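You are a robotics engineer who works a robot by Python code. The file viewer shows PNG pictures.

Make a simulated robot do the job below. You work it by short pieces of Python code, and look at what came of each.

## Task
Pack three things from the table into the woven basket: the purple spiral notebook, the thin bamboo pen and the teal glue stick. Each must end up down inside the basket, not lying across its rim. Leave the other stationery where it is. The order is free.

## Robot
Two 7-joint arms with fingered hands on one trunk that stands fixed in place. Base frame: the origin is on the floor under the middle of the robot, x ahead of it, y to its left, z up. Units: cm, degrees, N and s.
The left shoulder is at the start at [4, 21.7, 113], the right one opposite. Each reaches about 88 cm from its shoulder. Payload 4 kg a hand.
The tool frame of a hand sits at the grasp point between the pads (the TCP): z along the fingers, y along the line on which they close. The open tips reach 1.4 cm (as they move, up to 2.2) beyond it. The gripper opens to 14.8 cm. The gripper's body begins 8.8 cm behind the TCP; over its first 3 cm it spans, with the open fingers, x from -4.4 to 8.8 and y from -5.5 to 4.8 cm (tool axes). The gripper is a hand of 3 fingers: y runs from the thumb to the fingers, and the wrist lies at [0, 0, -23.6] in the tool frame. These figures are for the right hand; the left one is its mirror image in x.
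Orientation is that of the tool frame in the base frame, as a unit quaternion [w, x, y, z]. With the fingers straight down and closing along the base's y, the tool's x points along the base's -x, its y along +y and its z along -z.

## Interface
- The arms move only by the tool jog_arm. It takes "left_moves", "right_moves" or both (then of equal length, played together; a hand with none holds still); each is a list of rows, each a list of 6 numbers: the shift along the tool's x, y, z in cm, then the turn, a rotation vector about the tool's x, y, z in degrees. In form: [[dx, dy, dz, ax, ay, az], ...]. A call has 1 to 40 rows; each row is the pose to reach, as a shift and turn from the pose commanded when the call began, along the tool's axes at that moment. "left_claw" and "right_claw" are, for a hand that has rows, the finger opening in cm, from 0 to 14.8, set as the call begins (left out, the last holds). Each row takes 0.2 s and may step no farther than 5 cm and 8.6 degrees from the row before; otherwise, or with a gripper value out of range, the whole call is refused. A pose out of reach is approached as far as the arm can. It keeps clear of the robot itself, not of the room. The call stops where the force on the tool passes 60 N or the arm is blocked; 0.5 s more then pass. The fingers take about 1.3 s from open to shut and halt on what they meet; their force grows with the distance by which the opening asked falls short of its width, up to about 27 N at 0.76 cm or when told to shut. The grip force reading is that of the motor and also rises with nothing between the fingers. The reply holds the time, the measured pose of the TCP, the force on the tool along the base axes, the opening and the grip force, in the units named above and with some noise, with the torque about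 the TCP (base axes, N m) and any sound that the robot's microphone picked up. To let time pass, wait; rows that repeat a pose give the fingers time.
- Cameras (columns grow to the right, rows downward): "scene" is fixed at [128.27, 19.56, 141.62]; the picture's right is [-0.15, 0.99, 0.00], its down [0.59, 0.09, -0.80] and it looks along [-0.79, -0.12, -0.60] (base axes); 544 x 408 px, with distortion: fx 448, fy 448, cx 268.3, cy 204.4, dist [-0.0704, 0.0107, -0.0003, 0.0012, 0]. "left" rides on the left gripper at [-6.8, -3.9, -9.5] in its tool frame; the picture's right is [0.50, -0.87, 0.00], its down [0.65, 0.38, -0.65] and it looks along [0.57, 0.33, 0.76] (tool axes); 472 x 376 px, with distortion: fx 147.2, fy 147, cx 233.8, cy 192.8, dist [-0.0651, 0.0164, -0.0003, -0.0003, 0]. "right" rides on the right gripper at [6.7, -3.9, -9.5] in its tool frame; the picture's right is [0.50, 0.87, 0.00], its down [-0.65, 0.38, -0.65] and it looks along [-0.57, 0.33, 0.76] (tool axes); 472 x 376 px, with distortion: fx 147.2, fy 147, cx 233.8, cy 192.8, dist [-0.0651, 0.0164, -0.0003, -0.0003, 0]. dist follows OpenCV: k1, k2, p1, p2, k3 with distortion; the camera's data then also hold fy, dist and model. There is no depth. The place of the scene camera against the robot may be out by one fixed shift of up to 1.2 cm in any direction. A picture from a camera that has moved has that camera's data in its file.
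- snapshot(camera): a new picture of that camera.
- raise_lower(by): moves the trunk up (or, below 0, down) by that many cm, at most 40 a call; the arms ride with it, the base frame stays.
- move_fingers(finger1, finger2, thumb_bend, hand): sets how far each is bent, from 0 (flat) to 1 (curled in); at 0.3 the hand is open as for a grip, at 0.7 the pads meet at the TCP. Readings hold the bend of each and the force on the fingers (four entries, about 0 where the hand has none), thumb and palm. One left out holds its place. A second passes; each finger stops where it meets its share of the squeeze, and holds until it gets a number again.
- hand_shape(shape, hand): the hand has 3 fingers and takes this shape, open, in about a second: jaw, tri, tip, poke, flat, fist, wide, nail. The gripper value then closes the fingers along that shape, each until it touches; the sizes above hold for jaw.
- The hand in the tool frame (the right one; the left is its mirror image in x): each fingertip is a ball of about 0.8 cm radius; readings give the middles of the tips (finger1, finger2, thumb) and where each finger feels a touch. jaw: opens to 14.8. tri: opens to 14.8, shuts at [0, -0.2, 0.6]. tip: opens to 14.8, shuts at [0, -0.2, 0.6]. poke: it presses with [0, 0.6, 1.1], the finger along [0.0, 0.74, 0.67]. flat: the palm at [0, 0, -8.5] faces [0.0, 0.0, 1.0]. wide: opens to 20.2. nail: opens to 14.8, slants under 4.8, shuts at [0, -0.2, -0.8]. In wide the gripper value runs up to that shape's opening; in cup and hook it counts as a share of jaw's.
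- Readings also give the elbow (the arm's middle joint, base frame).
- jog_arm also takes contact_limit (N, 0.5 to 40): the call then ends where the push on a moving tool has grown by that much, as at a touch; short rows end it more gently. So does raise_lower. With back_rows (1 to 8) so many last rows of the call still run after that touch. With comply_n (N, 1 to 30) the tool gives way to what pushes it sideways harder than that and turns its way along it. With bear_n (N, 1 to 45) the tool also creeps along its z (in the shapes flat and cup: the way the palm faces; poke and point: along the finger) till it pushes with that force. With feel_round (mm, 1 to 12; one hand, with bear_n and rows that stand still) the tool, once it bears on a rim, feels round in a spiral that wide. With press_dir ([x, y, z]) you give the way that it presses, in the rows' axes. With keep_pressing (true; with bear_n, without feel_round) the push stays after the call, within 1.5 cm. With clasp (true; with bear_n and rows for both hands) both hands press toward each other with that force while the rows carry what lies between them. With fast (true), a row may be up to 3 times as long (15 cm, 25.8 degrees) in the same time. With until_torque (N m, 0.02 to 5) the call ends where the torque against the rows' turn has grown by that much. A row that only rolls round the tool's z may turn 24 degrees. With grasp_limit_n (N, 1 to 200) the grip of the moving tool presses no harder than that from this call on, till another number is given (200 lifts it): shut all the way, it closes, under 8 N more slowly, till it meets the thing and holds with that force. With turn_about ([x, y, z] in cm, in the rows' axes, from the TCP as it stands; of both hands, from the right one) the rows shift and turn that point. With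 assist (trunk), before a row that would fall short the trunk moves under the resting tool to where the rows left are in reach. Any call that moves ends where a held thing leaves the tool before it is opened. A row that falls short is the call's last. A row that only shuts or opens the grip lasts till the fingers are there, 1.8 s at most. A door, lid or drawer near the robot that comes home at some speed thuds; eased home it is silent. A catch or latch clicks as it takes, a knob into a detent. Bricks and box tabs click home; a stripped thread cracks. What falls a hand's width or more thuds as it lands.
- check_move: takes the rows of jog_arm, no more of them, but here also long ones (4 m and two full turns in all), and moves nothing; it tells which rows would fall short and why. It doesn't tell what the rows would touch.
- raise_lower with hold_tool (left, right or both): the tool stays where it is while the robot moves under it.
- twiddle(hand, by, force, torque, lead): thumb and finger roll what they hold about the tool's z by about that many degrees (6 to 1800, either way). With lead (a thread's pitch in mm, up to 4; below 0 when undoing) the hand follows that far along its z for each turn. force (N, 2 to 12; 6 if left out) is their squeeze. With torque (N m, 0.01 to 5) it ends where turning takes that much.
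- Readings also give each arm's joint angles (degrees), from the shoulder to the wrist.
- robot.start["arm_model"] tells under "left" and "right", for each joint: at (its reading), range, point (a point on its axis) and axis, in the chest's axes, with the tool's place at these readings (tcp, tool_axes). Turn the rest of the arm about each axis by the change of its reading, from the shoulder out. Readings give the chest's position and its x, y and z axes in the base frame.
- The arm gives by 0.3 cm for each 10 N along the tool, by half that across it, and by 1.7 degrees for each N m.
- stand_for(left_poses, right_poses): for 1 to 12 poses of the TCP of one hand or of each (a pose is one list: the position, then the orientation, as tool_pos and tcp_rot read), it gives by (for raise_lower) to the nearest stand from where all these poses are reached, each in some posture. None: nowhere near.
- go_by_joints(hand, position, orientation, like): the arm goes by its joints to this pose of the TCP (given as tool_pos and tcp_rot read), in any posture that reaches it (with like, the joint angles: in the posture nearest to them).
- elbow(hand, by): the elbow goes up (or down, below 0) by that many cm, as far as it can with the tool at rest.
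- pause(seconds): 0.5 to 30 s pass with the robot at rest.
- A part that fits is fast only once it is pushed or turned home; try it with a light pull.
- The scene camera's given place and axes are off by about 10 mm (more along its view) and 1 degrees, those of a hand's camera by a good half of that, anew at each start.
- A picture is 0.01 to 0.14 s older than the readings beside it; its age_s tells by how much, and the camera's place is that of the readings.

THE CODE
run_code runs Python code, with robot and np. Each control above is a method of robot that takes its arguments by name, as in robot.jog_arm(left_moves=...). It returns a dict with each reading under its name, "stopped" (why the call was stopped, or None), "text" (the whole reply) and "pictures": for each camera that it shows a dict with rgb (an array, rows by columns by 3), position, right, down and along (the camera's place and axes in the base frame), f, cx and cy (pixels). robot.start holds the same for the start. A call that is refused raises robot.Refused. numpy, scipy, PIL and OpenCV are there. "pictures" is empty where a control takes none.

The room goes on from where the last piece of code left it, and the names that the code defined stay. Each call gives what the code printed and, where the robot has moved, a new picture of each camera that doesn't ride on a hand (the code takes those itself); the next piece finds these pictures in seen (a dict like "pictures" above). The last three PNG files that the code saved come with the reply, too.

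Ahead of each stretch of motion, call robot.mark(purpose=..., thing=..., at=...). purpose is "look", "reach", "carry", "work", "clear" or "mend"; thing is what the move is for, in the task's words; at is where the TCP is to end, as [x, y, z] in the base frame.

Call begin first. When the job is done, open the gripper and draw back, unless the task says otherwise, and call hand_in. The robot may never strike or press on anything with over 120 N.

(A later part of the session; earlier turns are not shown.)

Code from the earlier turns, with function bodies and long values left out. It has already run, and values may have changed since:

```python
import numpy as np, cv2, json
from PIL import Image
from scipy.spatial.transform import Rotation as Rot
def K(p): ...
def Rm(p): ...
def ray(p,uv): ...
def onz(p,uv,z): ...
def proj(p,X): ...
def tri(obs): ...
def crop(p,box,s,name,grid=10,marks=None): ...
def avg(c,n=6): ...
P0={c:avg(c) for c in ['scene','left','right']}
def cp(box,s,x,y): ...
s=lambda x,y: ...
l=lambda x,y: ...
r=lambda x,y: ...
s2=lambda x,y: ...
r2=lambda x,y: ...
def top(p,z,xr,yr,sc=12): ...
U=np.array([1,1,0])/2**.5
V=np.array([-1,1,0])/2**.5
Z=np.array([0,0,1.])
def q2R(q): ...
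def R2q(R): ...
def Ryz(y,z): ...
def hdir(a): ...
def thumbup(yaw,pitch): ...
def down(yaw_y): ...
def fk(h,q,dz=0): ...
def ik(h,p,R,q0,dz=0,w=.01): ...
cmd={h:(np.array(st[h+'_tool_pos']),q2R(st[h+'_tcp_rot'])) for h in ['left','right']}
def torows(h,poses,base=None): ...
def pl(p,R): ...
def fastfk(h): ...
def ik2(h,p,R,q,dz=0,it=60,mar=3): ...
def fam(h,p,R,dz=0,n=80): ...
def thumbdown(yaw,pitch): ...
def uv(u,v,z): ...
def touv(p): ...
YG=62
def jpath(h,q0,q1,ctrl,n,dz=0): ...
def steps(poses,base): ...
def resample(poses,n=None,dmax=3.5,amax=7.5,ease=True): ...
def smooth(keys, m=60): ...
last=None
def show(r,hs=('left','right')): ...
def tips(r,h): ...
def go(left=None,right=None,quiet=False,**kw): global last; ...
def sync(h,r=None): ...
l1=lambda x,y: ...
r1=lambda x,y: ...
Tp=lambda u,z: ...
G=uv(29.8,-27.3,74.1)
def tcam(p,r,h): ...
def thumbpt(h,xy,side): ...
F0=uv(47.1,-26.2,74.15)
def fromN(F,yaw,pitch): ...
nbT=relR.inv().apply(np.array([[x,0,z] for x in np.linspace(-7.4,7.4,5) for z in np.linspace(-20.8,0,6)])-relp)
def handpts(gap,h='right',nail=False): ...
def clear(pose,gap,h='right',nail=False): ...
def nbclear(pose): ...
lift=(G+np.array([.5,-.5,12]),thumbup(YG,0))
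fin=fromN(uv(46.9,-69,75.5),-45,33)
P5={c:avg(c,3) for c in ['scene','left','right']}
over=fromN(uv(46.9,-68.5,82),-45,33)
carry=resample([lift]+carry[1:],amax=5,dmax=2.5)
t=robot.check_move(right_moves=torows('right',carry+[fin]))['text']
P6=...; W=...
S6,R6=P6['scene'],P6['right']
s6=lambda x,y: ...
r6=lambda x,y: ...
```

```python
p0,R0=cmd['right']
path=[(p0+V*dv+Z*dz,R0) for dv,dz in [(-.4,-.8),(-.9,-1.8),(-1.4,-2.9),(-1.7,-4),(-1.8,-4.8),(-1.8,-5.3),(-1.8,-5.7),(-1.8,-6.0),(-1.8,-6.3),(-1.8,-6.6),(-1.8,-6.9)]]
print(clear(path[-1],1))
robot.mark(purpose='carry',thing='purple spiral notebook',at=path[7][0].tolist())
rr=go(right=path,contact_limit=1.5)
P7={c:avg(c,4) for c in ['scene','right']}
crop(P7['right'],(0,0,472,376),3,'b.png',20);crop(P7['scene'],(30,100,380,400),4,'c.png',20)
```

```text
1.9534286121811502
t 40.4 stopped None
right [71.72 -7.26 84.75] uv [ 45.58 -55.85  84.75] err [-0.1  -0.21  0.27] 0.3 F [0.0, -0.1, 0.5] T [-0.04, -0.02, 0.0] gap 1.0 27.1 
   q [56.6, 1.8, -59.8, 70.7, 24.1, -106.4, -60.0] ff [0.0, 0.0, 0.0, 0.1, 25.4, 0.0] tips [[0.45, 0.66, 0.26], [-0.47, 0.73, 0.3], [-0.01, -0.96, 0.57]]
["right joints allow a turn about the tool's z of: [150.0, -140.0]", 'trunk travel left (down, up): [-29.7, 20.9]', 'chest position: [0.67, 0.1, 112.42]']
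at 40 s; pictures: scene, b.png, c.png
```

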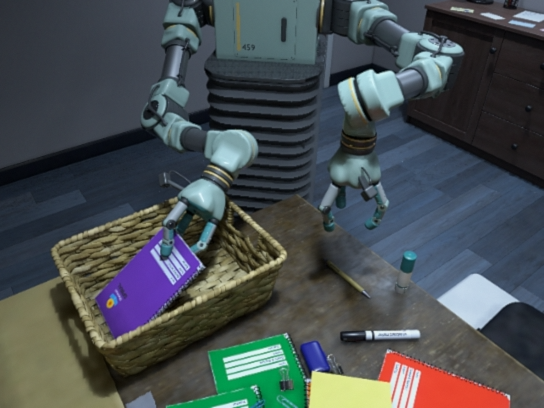

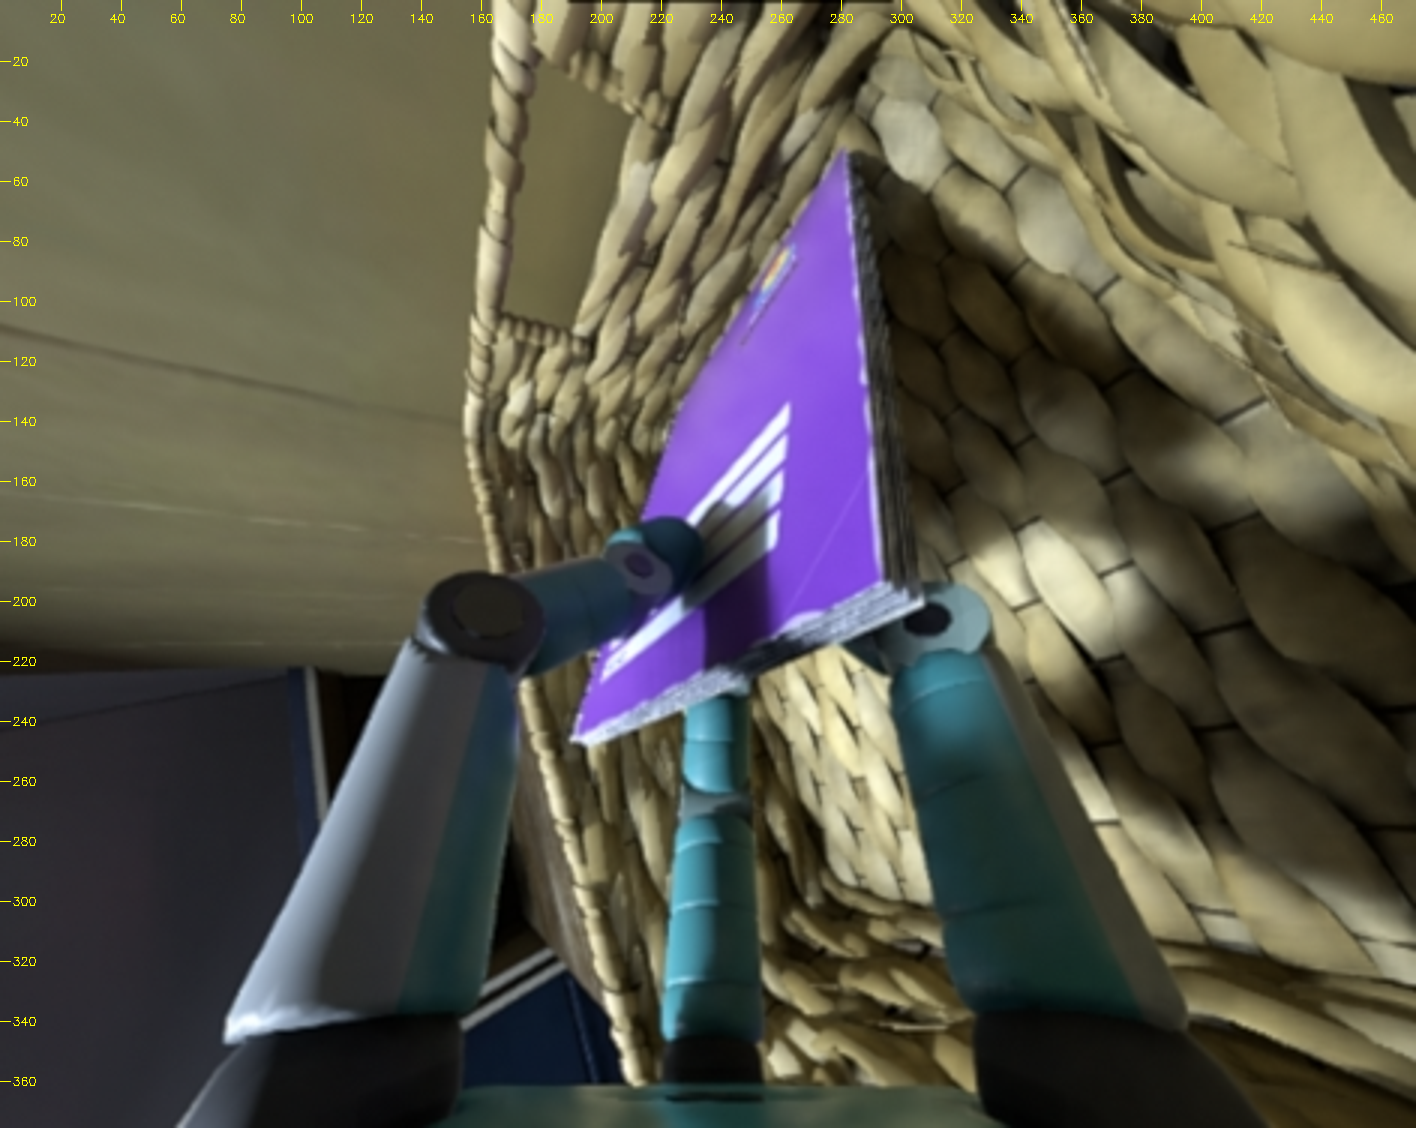

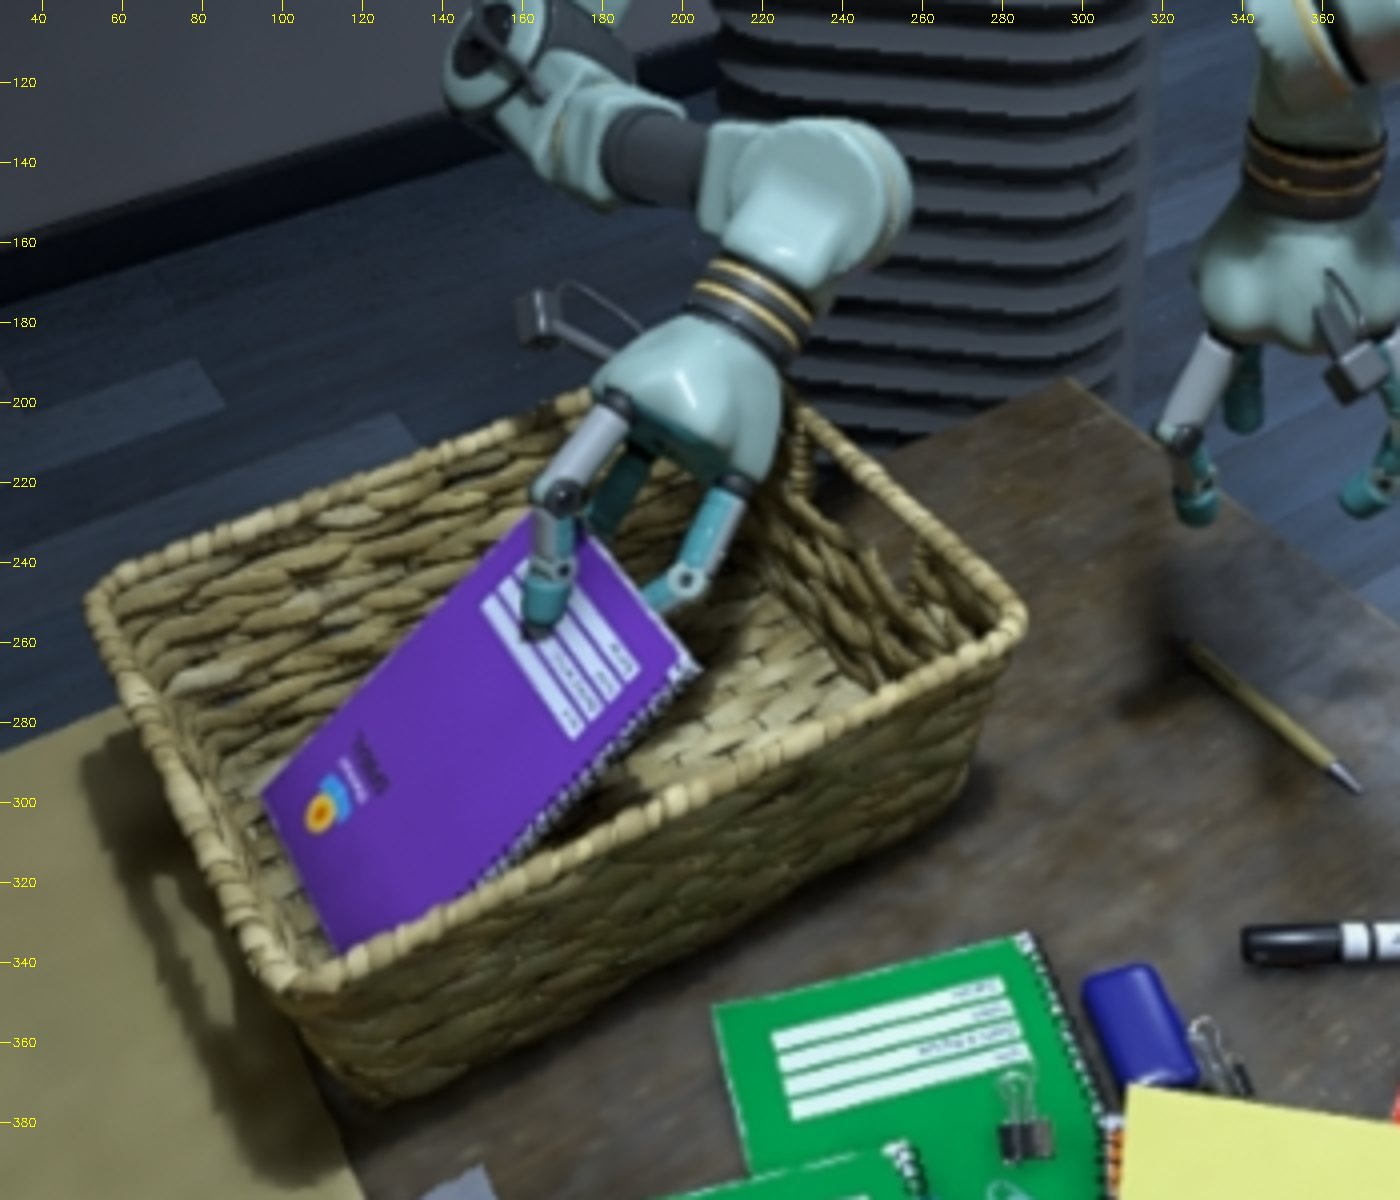

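```python
pm=np.array(last['right_tool_pos']);Rm0=q2R(last['right_tcp_rot']);pc,Rc=cmd['right'];dl=pc-pm
def fingerpts(gap):
    r=.8+gap/2; kn=np.interp(gap,[1,4.5,7,14.8],[4.4,5.7,6.1,6.4]);j=np.interp(gap,[1,4.5,7,14.8],[2.2,3.9,4.8,7.5]);o=[]
    for a in [30,150,270]:
        d=np.array([np.cos(np.radians(a)),np.sin(np.radians(a)),0]);ch=[d*r+Z*.6,d*j-Z*2.1,d*kn-Z*4.9,d*3.6-Z*9]
        o.append(np.array([A+(B-A)*t for A,B in zip(ch,ch[1:]) for t in np.linspace(0,1,8)]))
    return o
def nbdist(P_,ang,Fv=-70.2):
    a=np.radians(ang);s_=(P_@V-Fv)*np.cos(a)+(P_[:,2]-75.3)*np.sin(a);n=-(P_@V-Fv)*np.sin(a)+(P_[:,2]-75.3)*np.cos(a)
    return np.hypot(np.maximum(s_-20.6,0),np.maximum(np.abs(n-.35)-.35,0))-.85
def low(dv,z,dp,dy=0): 
    return (uv(45.6,dv,z),Rot.from_rotvec(Z*np.radians(dy))*Rot.from_rotvec(-U*np.radians(dp))*Rc)
print(touv(low(0,0,20)[1].as_matrix()[:,2]))
keys=[low(-55.85,84.75,0),low(-55.2,83.5,7),low(-54,81.8,17),low(-52.6,80.0,27),low(-51.3,78.8,35),low(-50.2,78.4,40),low(-49.3,78.6,43),low(-48.9,79.6,45),low(-49,82,45),low(-49.5,86,43)]
dense=resample(keys,n=30,ease=False)
for gap in [6,7.5]:
    ang=33;print('gap',gap)
    for p,R in dense[::2]:
        f=[R.apply(x)+p for x in fingerpts(gap)];lo=np.r_[f[0],f[1]]
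        a=ang+3
        while a>0 and nbdist(lo,a).min()>0: a-=.25
        ang=a
        print(touv(p),'ang',a,'edge h',round(20.6*np.sin(np.radians(a)),1),'thumb',nbdist(f[2],a).min().round(1),'tip z',lo[:,2].min().round(1),'clear',clear((p,R),gap).round(1))
print(robot.check_move(right_moves=torows('right',dense))['text'])
```

```text
[ 0.29 -0.93 -0.22]
gap 6
[ 45.6  -55.67  84.4 ] ang 28.5 edge h 9.8 thumb 3.3 tip z 82.0 clear 1.4
[ 45.6  -55.3   83.69] ang 25.75 edge h 8.9 thumb 3.3 tip z 81.3 clear -0.3
[ 45.6  -54.86  83.02] ang 23.0 edge h 8.0 thumb 3.4 tip z 80.7 clear -1.9
[ 45.6  -54.39  82.35] ang 20.5 edge h 7.2 thumb 3.3 tip z 80.0 clear -3.1
[ 45.6  -53.9   81.67] ang 18.0 edge h 6.4 thumb 3.3 tip z 79.4 clear -4.1
[ 45.6  -53.35  80.96] ang 15.5 edge h 5.5 thumb 3.2 tip z 78.7 clear -4.8
[ 45.6  -52.8   80.25] ang 13.0 edge h 4.6 thumb 3.2 tip z 77.7 clear -4.3
[ 45.6  -52.19  79.62] ang 10.75 edge h 3.8 thumb 3.2 tip z 76.8 clear -5.1
[ 45.6  -51.55  79.03] ang 8.75 edge h 3.1 thumb 3.1 tip z 76.0 clear -5.6
[ 45.6  -50.77  78.61] ang 7.5 edge h 2.7 thumb 3.0 tip z 75.2 clear -4.7
[ 45.6  -49.79  78.49] ang 7.25 edge h 2.6 thumb 2.9 tip z 74.7 clear -3.7
[ 45.6 -48.9  79.6] ang 10.25 edge h 3.7 thumb 3.2 tip z 75.4 clear -3.1
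[ 45.6  -48.98  81.44] ang 13.25 edge h 4.7 thumb 4.0 tip z 77.2 clear -3.4
[ 45.6  -49.16  83.26] ang 16.25 edge h 5.8 thumb 4.8 tip z 79.1 clear -3.9
[ 45.6  -49.39  85.09] ang 19.25 edge h 6.8 thumb 5.6 tip z 81.0 clear -4.4
gap 7.5
[ 45.6  -55.67  84.4 ] ang 27.25 edge h 9.4 thumb 4.4 tip z 81.6 clear 1.4
[ 45.6  -55.3   83.69] ang 24.5 edge h 8.5 thumb 4.4 tip z 80.9 clear -0.3
[ 45.6  -54.86  83.02] ang 21.75 edge h 7.6 thumb 4.5 tip z 80.2 clear -1.9
[ 45.6  -54.39  82.35] ang 19.25 edge h 6.8 thumb 4.4 tip z 79.6 clear -3.1
[ 45.6  -53.9   81.67] ang 16.75 edge h 5.9 thumb 4.4 tip z 79.0 clear -4.1
[ 45.6  -53.35  80.96] ang 14.25 edge h 5.1 thumb 4.4 tip z 78.4 clear -4.8
[ 45.6  -52.8   80.25] ang 11.75 edge h 4.2 thumb 4.3 tip z 77.6 clear -4.3
[ 45.6  -52.19  79.62] ang 9.5 edge h 3.4 thumb 4.3 tip z 76.8 clear -5.1
[ 45.6  -51.55  79.03] ang 7.75 edge h 2.8 thumb 4.2 tip z 75.9 clear -5.6
[ 45.6  -50.77  78.61] ang 6.5 edge h 2.3 thumb 4.1 tip z 75.1 clear -4.7
[ 45.6  -49.79  78.49] ang 6.25 edge h 2.2 thumb 4.0 tip z 74.6 clear -3.7
[ 45.6 -48.9  79.6] ang 9.25 edge h 3.3 thumb 4.2 tip z 75.3 clear -3.1
[ 45.6  -48.98  81.44] ang 12.25 edge h 4.4 thumb 5.0 tip z 77.1 clear -3.4
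[ 45.6  -49.16  83.26] ang 15.25 edge h 5.4 thumb 5.8 tip z 79.0 clear -3.9
[ 45.6  -49.39  85.09] ang 18.25 edge h 6.5 thumb 6.6 tip z 80.9 clear -4.4
every row is in reach
right fingertips at the last pose, as now bent (base frame): [[67.3, -3.5, 85.6], [67.7, -2.7, 85.5], [67.5, -3.0, 87.3]]
at 40 s; pictures: scene
```

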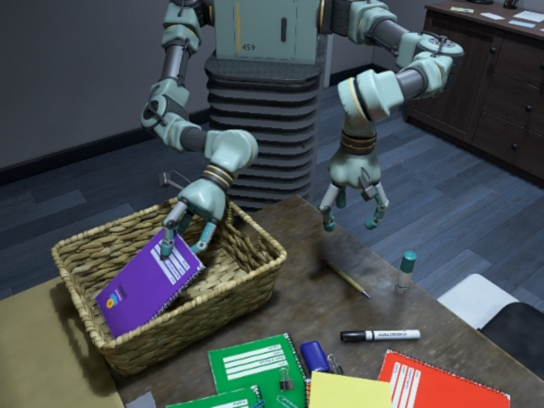

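```python
def low(dv,z,dp,u=45.6): 
    return (uv(u,dv,z),Rot.from_rotvec(U*np.radians(dp))*Rc)
print(touv(low(0,0,20)[1].as_matrix()[:,2]))
keys=[low(-55.85,84.75,0),low(-55.3,83.4,7,45.8),low(-54.4,81.6,16,46.1),low(-53.3,79.8,25,46.4),low(-52.1,78.4,33,46.7),low(-51,77.7,39,47),low(-50,77.6,43,47),low(-49.4,78.3,45,47),low(-49.2,80,45,47),low(-49.3,83,44,47),low(-49.5,87,42,47)]
dense=resample(keys,n=36,ease=False)
for gap in [5,6.5]:
    ang=33;print('gap',gap)
    for p,R in dense[::2]:
        f=[R.apply(x)+p for x in fingerpts(gap)];lo=np.r_[f[0],f[1]]
        a=ang+3
        while a>0 and nbdist(lo,a).min()>0: a-=.25
        ang=a
        print(touv(p),'ang',a,'edge h',round(20.6*np.sin(np.radians(a)),1),'thumb',nbdist(f[2],a).min().round(1),'tip z',lo[:,2].min().round(1),'clear',clear((p,R),gap).round(1))
print(robot.check_move(right_moves=torows('right',dense))['text'])
```

```text
[ 0.29 -0.58 -0.76]
gap 5
[ 45.65 -55.71  84.41] ang 29.5 edge h 10.1 thumb 2.5 tip z 82.2 clear 2.2
[ 45.75 -55.43  83.73] ang 27.5 edge h 9.5 thumb 2.2 tip z 81.6 clear 2.2
[ 45.86 -55.12  83.03] ang 26.0 edge h 9.0 thumb 1.8 tip z 80.9 clear 2.2
[ 45.98 -54.76  82.32] ang 24.5 edge h 8.5 thumb 1.3 tip z 80.2 clear 2.0
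[ 46.1  -54.41  81.62] ang 22.75 edge h 8.0 thumb 0.9 tip z 79.5 clear 1.6
[ 46.22 -53.98  80.91] ang 21.25 edge h 7.5 thumb 0.3 tip z 78.8 clear 1.2
[ 46.33 -53.54  80.2 ] ang 19.25 edge h 6.8 thumb -0.1 tip z 78.1 clear 0.8
[ 46.46 -53.07  79.53] ang 17.25 edge h 6.1 thumb -0.5 tip z 77.5 clear 0.5
[ 46.59 -52.54  78.91] ang 15.25 edge h 5.4 thumb -0.8 tip z 76.9 clear 0.4
[ 46.73 -51.99  78.33] ang 12.75 edge h 4.5 thumb -0.8 tip z 76.4 clear 0.4
[ 46.91 -51.34  77.92] ang 10.25 edge h 3.7 thumb -0.8 tip z 76.0 clear 0.5
[ 47.   -50.58  77.66] ang 6.5 edge h 2.3 thumb -0.7 tip z 75.8 clear 0.5
[ 47.   -49.63  78.03] ang 0.0 edge h 0.0 thumb 1.3 tip z 76.3 clear 0.6
[ 47.   -49.25  79.58] ang 0.0 edge h 0.0 thumb 2.9 tip z 77.9 clear 0.9
[ 47.   -49.24  81.23] ang 0.0 edge h 0.0 thumb 4.5 tip z 79.5 clear 1.8
[ 47.   -49.3   82.88] ang 0.0 edge h 0.0 thumb 6.2 tip z 81.1 clear 3.1
[ 47.   -49.38  84.53] ang 0.0 edge h 0.0 thumb 7.9 tip z 82.8 clear 4.2
[ 47.   -49.46  86.18] ang 0.0 edge h 0.0 thumb 9.6 tip z 84.4 clear 4.6
gap 6.5
[ 45.65 -55.71  84.41] ang 28.25 edge h 9.8 thumb 3.6 tip z 81.8 clear 2.2
[ 45.75 -55.43  83.73] ang 27.0 edge h 9.4 thumb 3.1 tip z 81.1 clear 2.2
[ 45.86 -55.12  83.03] ang 25.5 edge h 8.9 thumb 2.7 tip z 80.5 clear 2.2
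[ 45.98 -54.76  82.32] ang 23.75 edge h 8.3 thumb 2.2 tip z 79.8 clear 2.0
[ 46.1  -54.41  81.62] ang 22.25 edge h 7.8 thumb 1.7 tip z 79.1 clear 1.6
[ 46.22 -53.98  80.91] ang 20.25 edge h 7.1 thumb 1.2 tip z 78.4 clear 1.2
[ 46.33 -53.54  80.2 ] ang 18.5 edge h 6.5 thumb 0.7 tip z 77.7 clear 0.8
[ 46.46 -53.07  79.53] ang 16.5 edge h 5.9 thumb 0.2 tip z 77.1 clear 0.5
[ 46.59 -52.54  78.91] ang 14.25 edge h 5.1 thumb -0.2 tip z 76.6 clear 0.4
[ 46.73 -51.99  78.33] ang 11.75 edge h 4.2 thumb -0.4 tip z 76.1 clear 0.4
[ 46.91 -51.34  77.92] ang 8.75 edge h 3.1 thumb -0.4 tip z 75.7 clear 0.5
[ 47.   -50.58  77.66] ang 3.0 edge h 1.1 thumb 0.6 tip z 75.6 clear 0.5
[ 47.   -49.63  78.03] ang 0.0 edge h 0.0 thumb 1.5 tip z 76.0 clear 0.6
[ 47.   -49.25  79.58] ang 0.0 edge h 0.0 thumb 3.0 tip z 77.6 clear 0.9
[ 47.   -49.24  81.23] ang 0.0 edge h 0.0 thumb 4.7 tip z 79.2 clear 1.8
[ 47.   -49.3   82.88] ang 0.0 edge h 0.0 thumb 6.4 tip z 80.9 clear 3.1
[ 47.   -49.38  84.53] ang 0.0 edge h 0.0 thumb 8.1 tip z 82.5 clear 4.1
[ 47.   -49.46  86.18] ang 0.0 edge h 0.0 thumb 9.8 tip z 84.1 clear 4.4
every row is in reach
right fingertips at the last pose, as now bent (base frame): [[67.5, -1.7, 86.6], [68.1, -1.1, 86.9], [69.0, -2.6, 87.0]]
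at 40 s; pictures: scene
```

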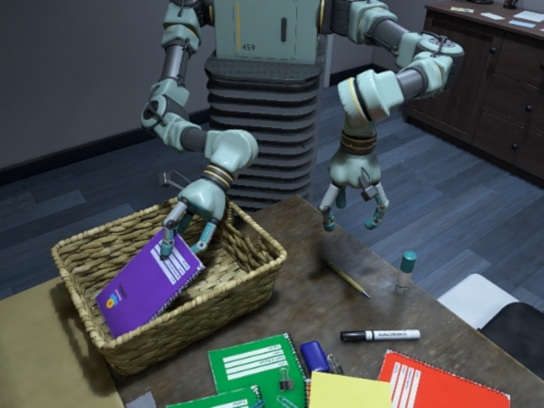

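```python
keys=[low(-55.85,84.75,0),low(-55.3,83.6,7,45.8),low(-54.4,82.1,15,46.1),low(-53.3,80.6,24,46.4),low(-52.2,79.5,32,46.7),low(-51.2,79.0,37,47),low(-50.4,78.9,40,47),low(-49.9,79.4,42,47),low(-49.7,81,42,47),low(-49.7,84,40,47)]
dense=resample(keys,n=34,ease=False)
for gap in [8]:
    ang=33;print('gap',gap)
    for p,R in dense[1::2]:
        f=[R.apply(x)+p for x in fingerpts(gap)];lo=np.r_[f[0],f[1]]
        a=ang+3
        while a>0 and nbdist(lo,a).min()>0: a-=.25
        ang=a
        print(touv(p),'ang',a,'edge h',round(20.6*np.sin(np.radians(a)),1),'thumb',nbdist(f[2],a).min().round(1),'tips',touv(f[0][0]),touv(f[1][0]),'clear',clear((p,R),gap).round(1))
print(robot.check_move(right_moves=torows('right',dense))['text'])
```

```text
gap 8
[ 45.69 -55.61  84.25] ang 27.25 edge h 9.4 thumb 4.4 tips [ 41.89 -55.64  81.26] [ 49.84 -53.68  82.69] clear 2.3
[ 45.77 -55.37  83.75] ang 26.25 edge h 9.1 thumb 4.0 tips [ 41.97 -55.25  80.76] [ 49.93 -53.36  82.29] clear 2.3
[ 45.88 -55.06  83.2 ] ang 25.0 edge h 8.7 thumb 3.6 tips [ 42.08 -54.77  80.22] [ 50.03 -52.97  81.85] clear 2.3
[ 46.   -54.71  82.62] ang 23.5 edge h 8.2 thumb 3.2 tips [ 42.2  -54.27  79.66] [ 50.15 -52.56  81.39] clear 2.3
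[ 46.11 -54.37  82.06] ang 22.25 edge h 7.8 thumb 2.8 tips [ 42.31 -53.77  79.12] [ 50.26 -52.15  80.94] clear 1.9
[ 46.21 -54.    81.55] ang 20.75 edge h 7.3 thumb 2.4 tips [ 42.41 -53.24  78.65] [ 50.36 -51.72  80.55] clear 1.6
[ 46.31 -53.62  81.04] ang 19.25 edge h 6.8 thumb 2.0 tips [ 42.51 -52.71  78.19] [ 50.46 -51.3   80.16] clear 1.4
[ 46.42 -53.24  80.54] ang 17.75 edge h 6.3 thumb 1.6 tips [ 42.62 -52.18  77.74] [ 50.57 -50.88  79.79] clear 1.1
[ 46.53 -52.82  80.12] ang 16.0 edge h 5.7 thumb 1.3 tips [ 42.73 -51.62  77.38] [ 50.68 -50.42  79.5 ] clear 0.9
[ 46.64 -52.4   79.7 ] ang 14.25 edge h 5.1 thumb 1.0 tips [ 42.84 -51.05  77.03] [ 50.8  -49.97  79.21] clear 0.8
[ 46.79 -51.89  79.34] ang 12.0 edge h 4.3 thumb 0.9 tips [ 42.99 -50.39  76.75] [ 50.95 -49.43  78.98] clear 0.7
[ 46.98 -51.28  79.04] ang 8.0 edge h 2.9 thumb 1.3 tips [ 43.18 -49.65  76.52] [ 51.13 -48.8   78.8 ] clear 0.8
[ 47.   -50.49  78.91] ang 0.0 edge h 0.0 thumb 2.9 tips [ 43.2  -48.73  76.49] [ 51.15 -48.    78.81] clear 0.8
[ 47.   -49.86  79.74] ang 0.0 edge h 0.0 thumb 3.6 tips [ 43.2  -48.    77.39] [ 51.15 -47.37  79.74] clear 1.0
[ 47.   -49.7   81.15] ang 0.0 edge h 0.0 thumb 5.0 tips [ 43.2  -47.85  78.8 ] [ 51.15 -47.22  81.15] clear 1.8
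[ 47.   -49.7   82.58] ang 0.0 edge h 0.0 thumb 6.5 tips [ 43.2  -47.89  80.19] [ 51.15 -47.22  82.53] clear 2.9
[ 47.  -49.7  84. ] ang 0.0 edge h 0.0 thumb 8.0 tips [ 43.2  -47.93  81.59] [ 51.15 -47.22  83.91] clear 3.9
every row is in reach
right fingertips at the last pose, as now bent (base frame): [[67.7, -1.8, 83.6], [68.2, -1.2, 83.9], [69.2, -2.7, 84.0]]
at 40 s; pictures: scene
```

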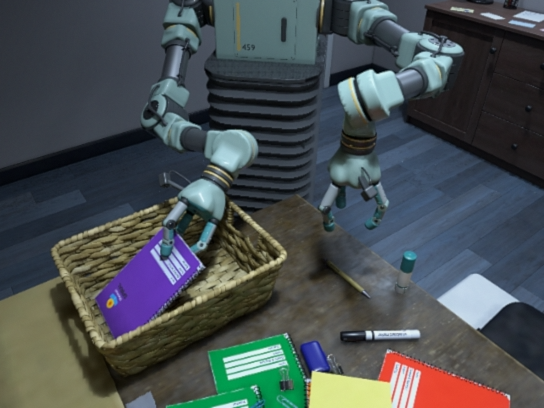

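```python
seg=resample(keys[:7]+[low(-50,79.2,41.5,47)],n=17,ease=True)
seg=[(p+dl,R) for p,R in seg]
robot.mark(purpose='carry',thing='purple spiral notebook',at=seg[-1][0].tolist())
rr=go(right=[cmd['right']]*2+seg,right_claw=8,contact_limit=7)
P7={c:avg(c,4) for c in ['scene','right']}
crop(P7['right'],(0,0,472,376),3,'b.png',20);crop(P7['scene'],(30,100,380,400),4,'c.png',20)
```

```text
t 46.2 stopped None
right [68.63 -1.99 79.12] uv [ 47.12 -49.94  79.12] err [-0.06 -0.08  0.19] 0.4 F [-0.2, 0.4, 0.1] T [-0.02, 0.01, 0.03] gap 7.96 0.2 
   q [58.7, -2.0, -42.3, 59.1, 56.1, -105.1, -67.1] ff [0.0, 0.0, 0.0, 0.0, 0.0, 0.0] tips [[4.13, 2.39, 0.47], [-4.24, 2.33, 0.59], [0.04, -4.79, 0.61]]
["right joints allow a turn about the tool's z of: [170.0, -110.0]", 'trunk travel left (down, up): [-29.7, 20.9]', 'chest position: [0.69, 0.09, 112.44]']
at 46 s; pictures: scene, b.png, c.png
```

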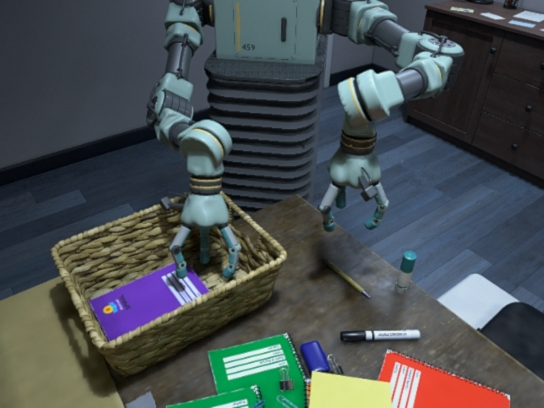

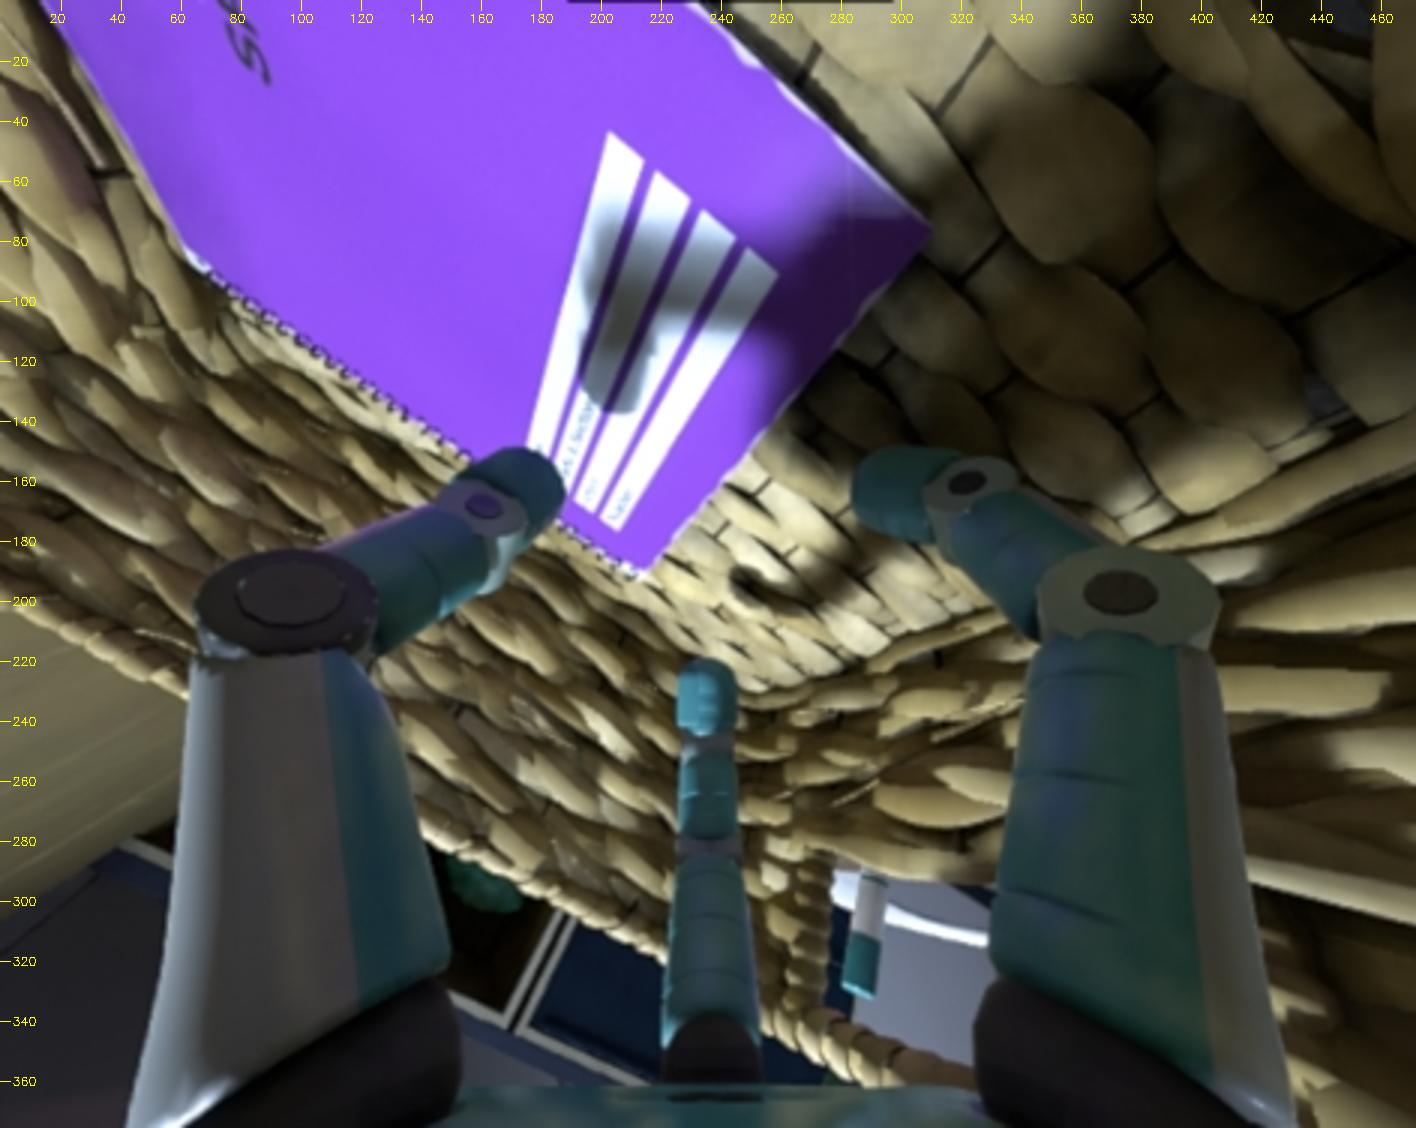

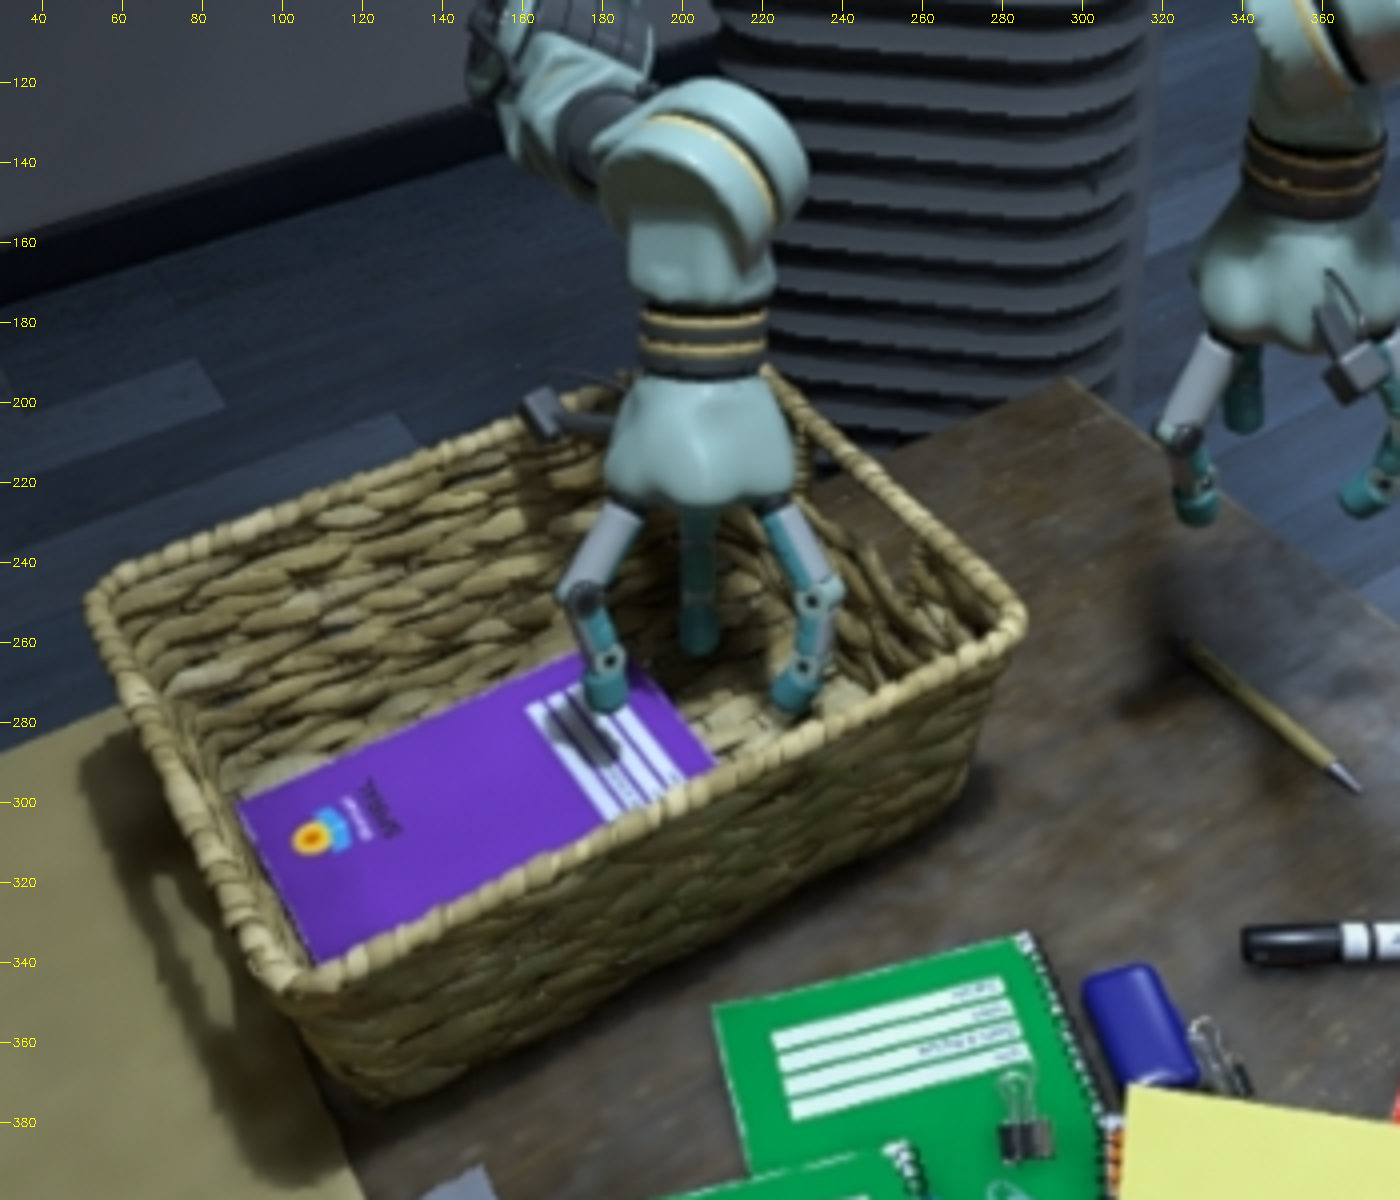

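```python
L8=avg('left',6);S8=avg('scene',6)
crop(L8,(80,50,280,170),8,'a.png');crop(S8,(310,240,430,310),12,'b.png')
def tiltL(base,ang,toward):
    # lean the wrist toward a horizontal direction
    return Rot.from_rotvec(np.cross(Z,hdir(toward))*np.radians(ang))*base
qL=np.array(last['left_joint angles'])
for nm,p,R in [('pen',uv(45.5,-57,78),tiltL(down(135),33,135)),('pen',uv(45.5,-57,78),tiltL(down(145),33,145)),('pen',uv(45.5,-57,78),tiltL(down(145),38,145)),('glue',uv(42.5,-52.5,83.5),tiltL(down(65),20,155)),('glue',uv(42.5,-52.5,83.5),tiltL(down(65),24,155)),('glue',uv(42.5,-52.5,83.5),tiltL(down(245),24,155))]:
    print(nm,[ (dz,ik2('left',p,R,qL,dz)[0].round(0).tolist(),round(ik2('left',p,R,qL,dz)[1],2)) for dz in (-5,-10)],clear((p,R),3,'left').round(1))
```

```text
pen [(-5, [74.0, -7.0, -62.0, 31.0, -135.0, 68.0, -32.0], np.float64(0.0)), (-10, [78.0, -5.0, -63.0, 36.0, -136.0, 74.0, -30.0], np.float64(0.01))] 4.3
pen [(-5, [73.0, -6.0, -64.0, 38.0, -144.0, 69.0, -14.0], np.float64(0.01)), (-10, [77.0, -5.0, -65.0, 42.0, -144.0, 75.0, -13.0], np.float64(0.0))] 3.5
pen [(-5, [69.0, -3.0, -64.0, 47.0, -148.0, 66.0, -8.0], np.float64(0.01)), (-10, [74.0, -1.0, -64.0, 51.0, -147.0, 72.0, -8.0], np.float64(0.0))] 3.4
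glue [(-5, [86.0, -4.0, -86.0, 48.0, -130.0, 86.0, -87.0], np.float64(0.0)), (-10, [91.0, -4.0, -85.0, 48.0, -128.0, 91.0, -89.0], np.float64(0.0))] 1.8
glue [(-5, [85.0, -1.0, -86.0, 56.0, -133.0, 83.0, -81.0], np.float64(0.01)), (-10, [90.0, -1.0, -85.0, 56.0, -131.0, 88.0, -83.0], np.float64(0.01))] 1.6
glue [(-5, [75.0, -4.0, -62.0, 56.0, -161.0, 99.0, 86.0], np.float64(0.01)), (-10, [79.0, -4.0, -60.0, 56.0, -161.0, 105.0, 83.0], np.float64(0.0))] 1.0
at 46 s; pictures: a.png, b.png
```

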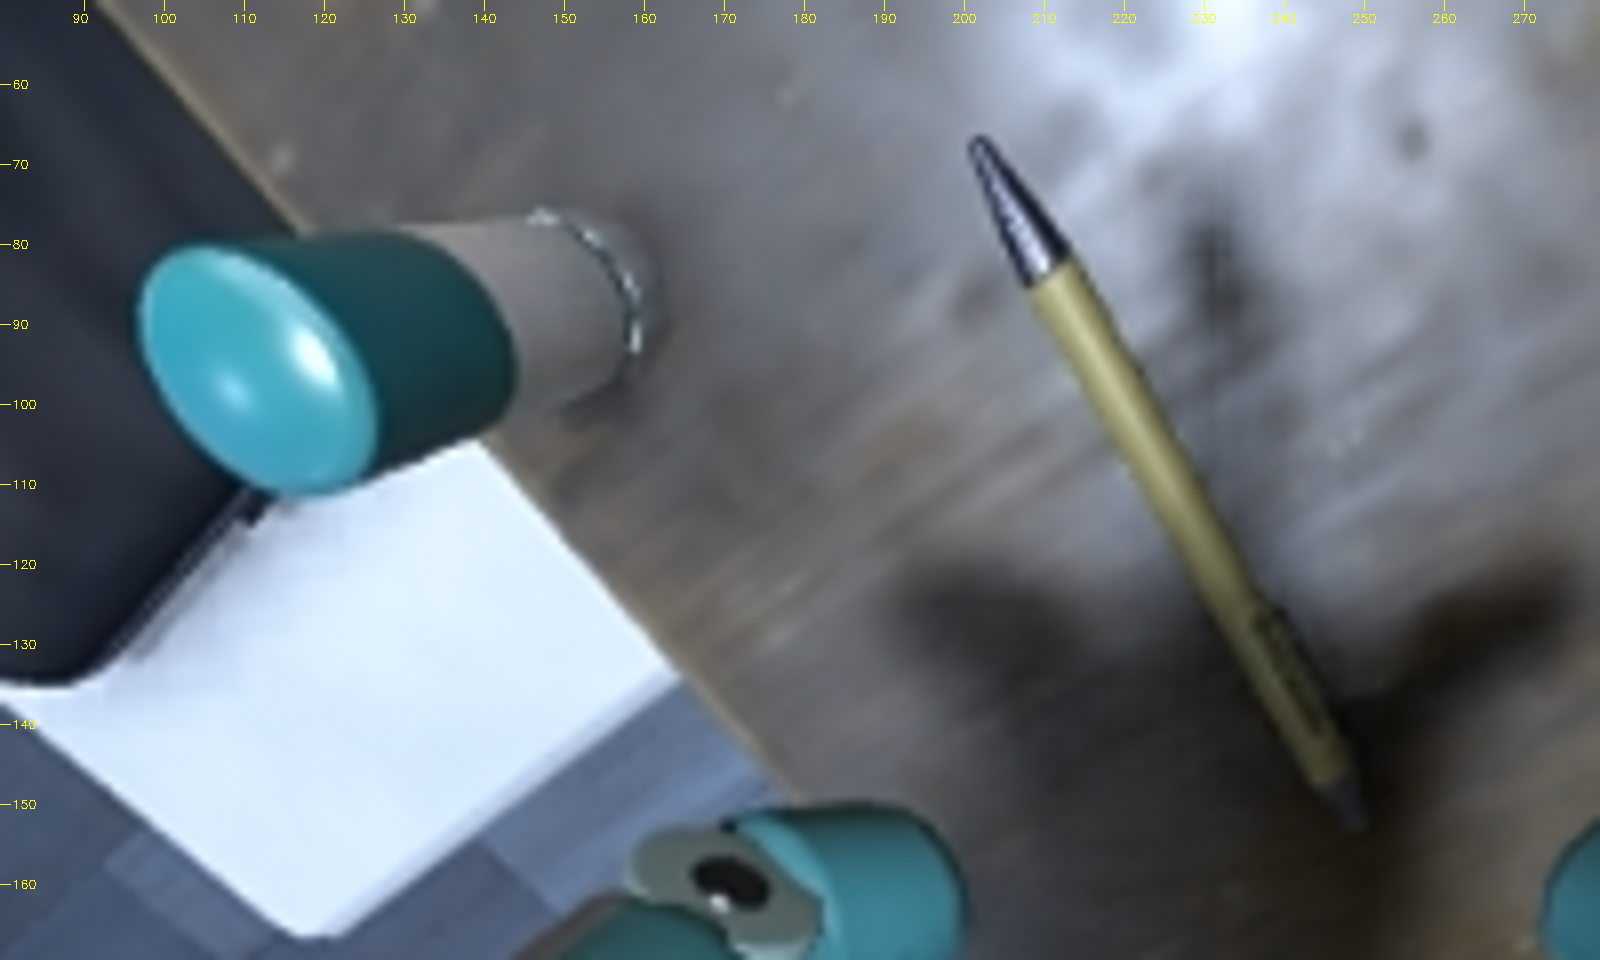

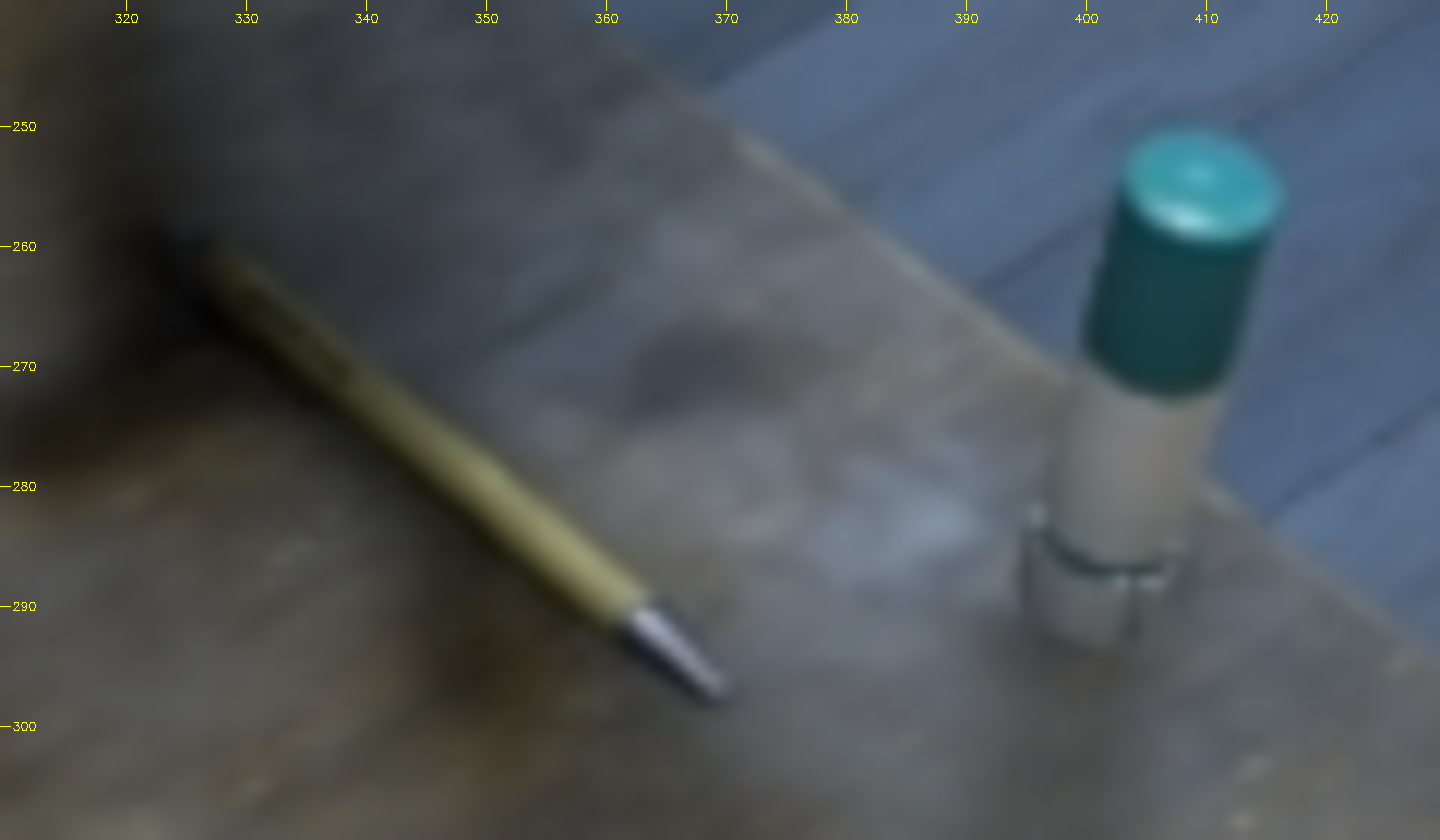

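```python
l8=lambda x,y:(L8,cp((80,50),8,x,y)); s8=lambda x,y:(S8,cp((310,240),12,x,y))
for k,xy in {'tip':(976,138),'b1':(1052,272),'mid':(1195,530),'b2':(1337,775),'click':(1360,828)}.items(): print(k,touv(onz(*l8(*xy),74.65)))
print('w',touv(onz(*l8(1113,440),74.65))-touv(onz(*l8(1162,415),74.65)))
X,e=tri([l8(255,368),s8(1202,184),r(801,1110) if False else (P0['right'],cp((230,70),8,801,1110)),(P0['left'],cp((110,0),6,138,25))]);print('glue top',X,touv(X),e)
print([touv(onz(*l8(255,368),z)) for z in (83,83.5)],touv(onz(*l8(575,308),74.1)))
RH=(np.array([53,-24,104.]),thumbup(-15,60))
p0,R0=cmd['right']
pr=resample(smooth([cmd['right'],(p0+Z*13+V*.5,R0),(p0+Z*24+np.array([-2,-3,0]),R0),RH]),dmax=3.2)
print(len(pr),[round(clear(ps,8),1) for ps in pr])
print(robot.check_move(right_moves=torows('right',pr))['text'])
```

```text
tip [ 69.13 -26.01  74.65]
b1 [ 67.08 -26.03  74.65]
mid [ 62.46 -26.02  74.65]
b2 [ 56.88 -26.15  74.65]
click [ 55.56 -26.04  74.65]
w [0.1  0.97 0.  ]
glue top [63.33 36.8  83.56] [ 70.8  -18.76  83.56] [0.44 0.26 0.7  0.27]
[array([ 70.91, -18.9 ,  83.  ]), array([ 70.78, -19.24,  83.5 ])] [ 70.89 -18.56  74.1 ]
16 [np.float64(1.3), np.float64(2.6), np.float64(4.5), np.float64(5.2), np.float64(6.1), np.float64(6.1), np.float64(6.8), np.float64(7.8), np.float64(9.3), np.float64(11.0), np.float64(13.0), np.float64(13.6), np.float64(14.4), np.float64(15.7), np.float64(16.7), np.float64(17.3)]
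every row is in reach
right fingertips at the last pose, as now bent (base frame): [[50.0, -27.7, 102.4], [52.2, -19.7, 102.3], [57.1, -25.4, 105.9]]
at 46 s; pictures: scene
```

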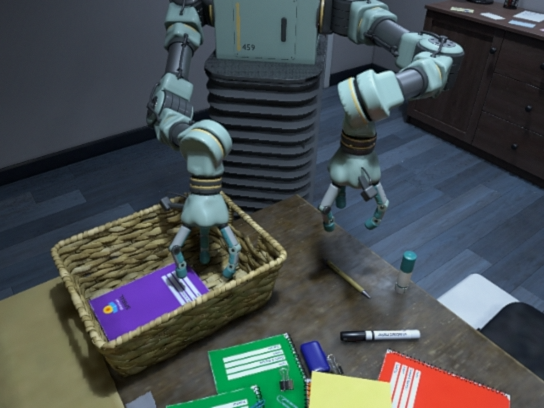

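```python
PEN=uv(62.4,-26.05,0)
robot.mark(purpose='reach',thing='thin bamboo pen',at=(PEN+Z*75).tolist())
r_=robot.hand_shape(shape='nail',hand='left')
pleft=resample([cmd['left'],(PEN+Z*87.5,down(135))],n=len(pr))
robot.mark(purpose='clear',thing='purple spiral notebook',at=RH[0].tolist())
rr=go(left=pleft,right=pr,left_claw=2.2)
robot.mark(purpose='reach',thing='thin bamboo pen',at=(PEN+Z*75).tolist())
rr=robot.raise_lower(by=-9);last=rr
for h in cmd: cmd[h]=(cmd[h][0]-Z*9,cmd[h][1])
show(rr);print([touv(x) for x in tips(rr,'left')])
P9={c:avg(c,4) for c in ['scene','left']}
crop(P9['left'],(100,40,380,300),5,'a.png',20,proj(P9['left'],[PEN+Z*74.65+U*d for d in (-6.8,-3,0,3,6.7)]));crop(P9['scene'],(30,100,460,400),3,'c.png',20)
```

```text
t 51.4 stopped None
left [62.57 25.62 87.49] uv [ 62.36 -26.13  87.49] err [ 0.03 -0.08 -0.01] 0.3 F [-0.1, 0.4, 0.1] T [-0.01, -0.02, 0.01] gap 2.12 0.1 
   q [85.0, 30.9, -82.5, 63.3, -133.0, 112.4, -49.5] ff [0.1, 0.0, 0.0, 0.0, 0.1, 0.0] tips [[-1.56, 0.93, -0.84], [1.66, 0.82, -0.83], [0.08, -1.9, -0.85]]
right [ 52.73 -24.3  104.11] uv [ 20.1  -54.47 104.11] err [-0.27 -0.3   0.11] 0.3 F [0.1, -0.3, 0.2] T [-0.01, -0.01, 0.03] gap 8.04 0.0 
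   q [88.9, 44.6, -64.5, 118.7, 124.2, -140.9, -45.4] ff [0.1, 0.1, 0.0, 0.0, 0.1, 0.1] tips [[4.13, 2.39, 0.47], [-4.24, 2.33, 0.59], [0.04, -4.79, 0.61]]
["left joints allow a turn about the tool's z of: [130.0, -230.0]", "right joints allow a turn about the tool's z of: [230.0, -140.0]", 'trunk travel left (down, up): [-29.7, 20.9]', 'chest position: [0.56, -0.01, 113.03]']
t 53.2 stopped None
left [62.52 25.62 78.57] uv [ 62.32 -26.09  78.57] err [-0.02 -0.08  0.07] 0.3 F [1.0, -0.1, 1.5] T [0.03, -0.04, -0.02] gap 2.12 0.1 
   q [85.3, 30.9, -83.1, 63.3, -132.3, 112.0, -49.2] ff [0.1, 0.0, 0.1, 0.0, 0.0, 0.1] tips [[-1.56, 0.93, -0.84], [1.66, 0.82, -0.83], [0.08, -1.9, -0.85]]
right [ 52.84 -24.31  95.29] uv [ 20.17 -54.55  95.29] err [-0.16 -0.31  0.29] 0.3 F [-1.0, -1.0, 0.0] T [0.0, -0.03, -0.01] gap 8.04 0.1 
   q [88.8, 44.4, -64.4, 118.5, 124.3, -141.1, -45.3] ff [0.0, 0.1, 0.0, 0.1, 0.0, 0.1] tips [[4.13, 2.39, 0.47], [-4.24, 2.33, 0.59], [0.04, -4.79, 0.61]]
['trunk travel left (down, up): [-21.1, 29.4]', 'chest position: [0.52, -0.06, 104.17]']
[array([ 63.88, -25.15,  79.41]), array([ 60.66, -25.28,  79.4 ]), array([ 62.25, -27.99,  79.42])]
at 53 s; pictures: scene, a.png, c.png
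```

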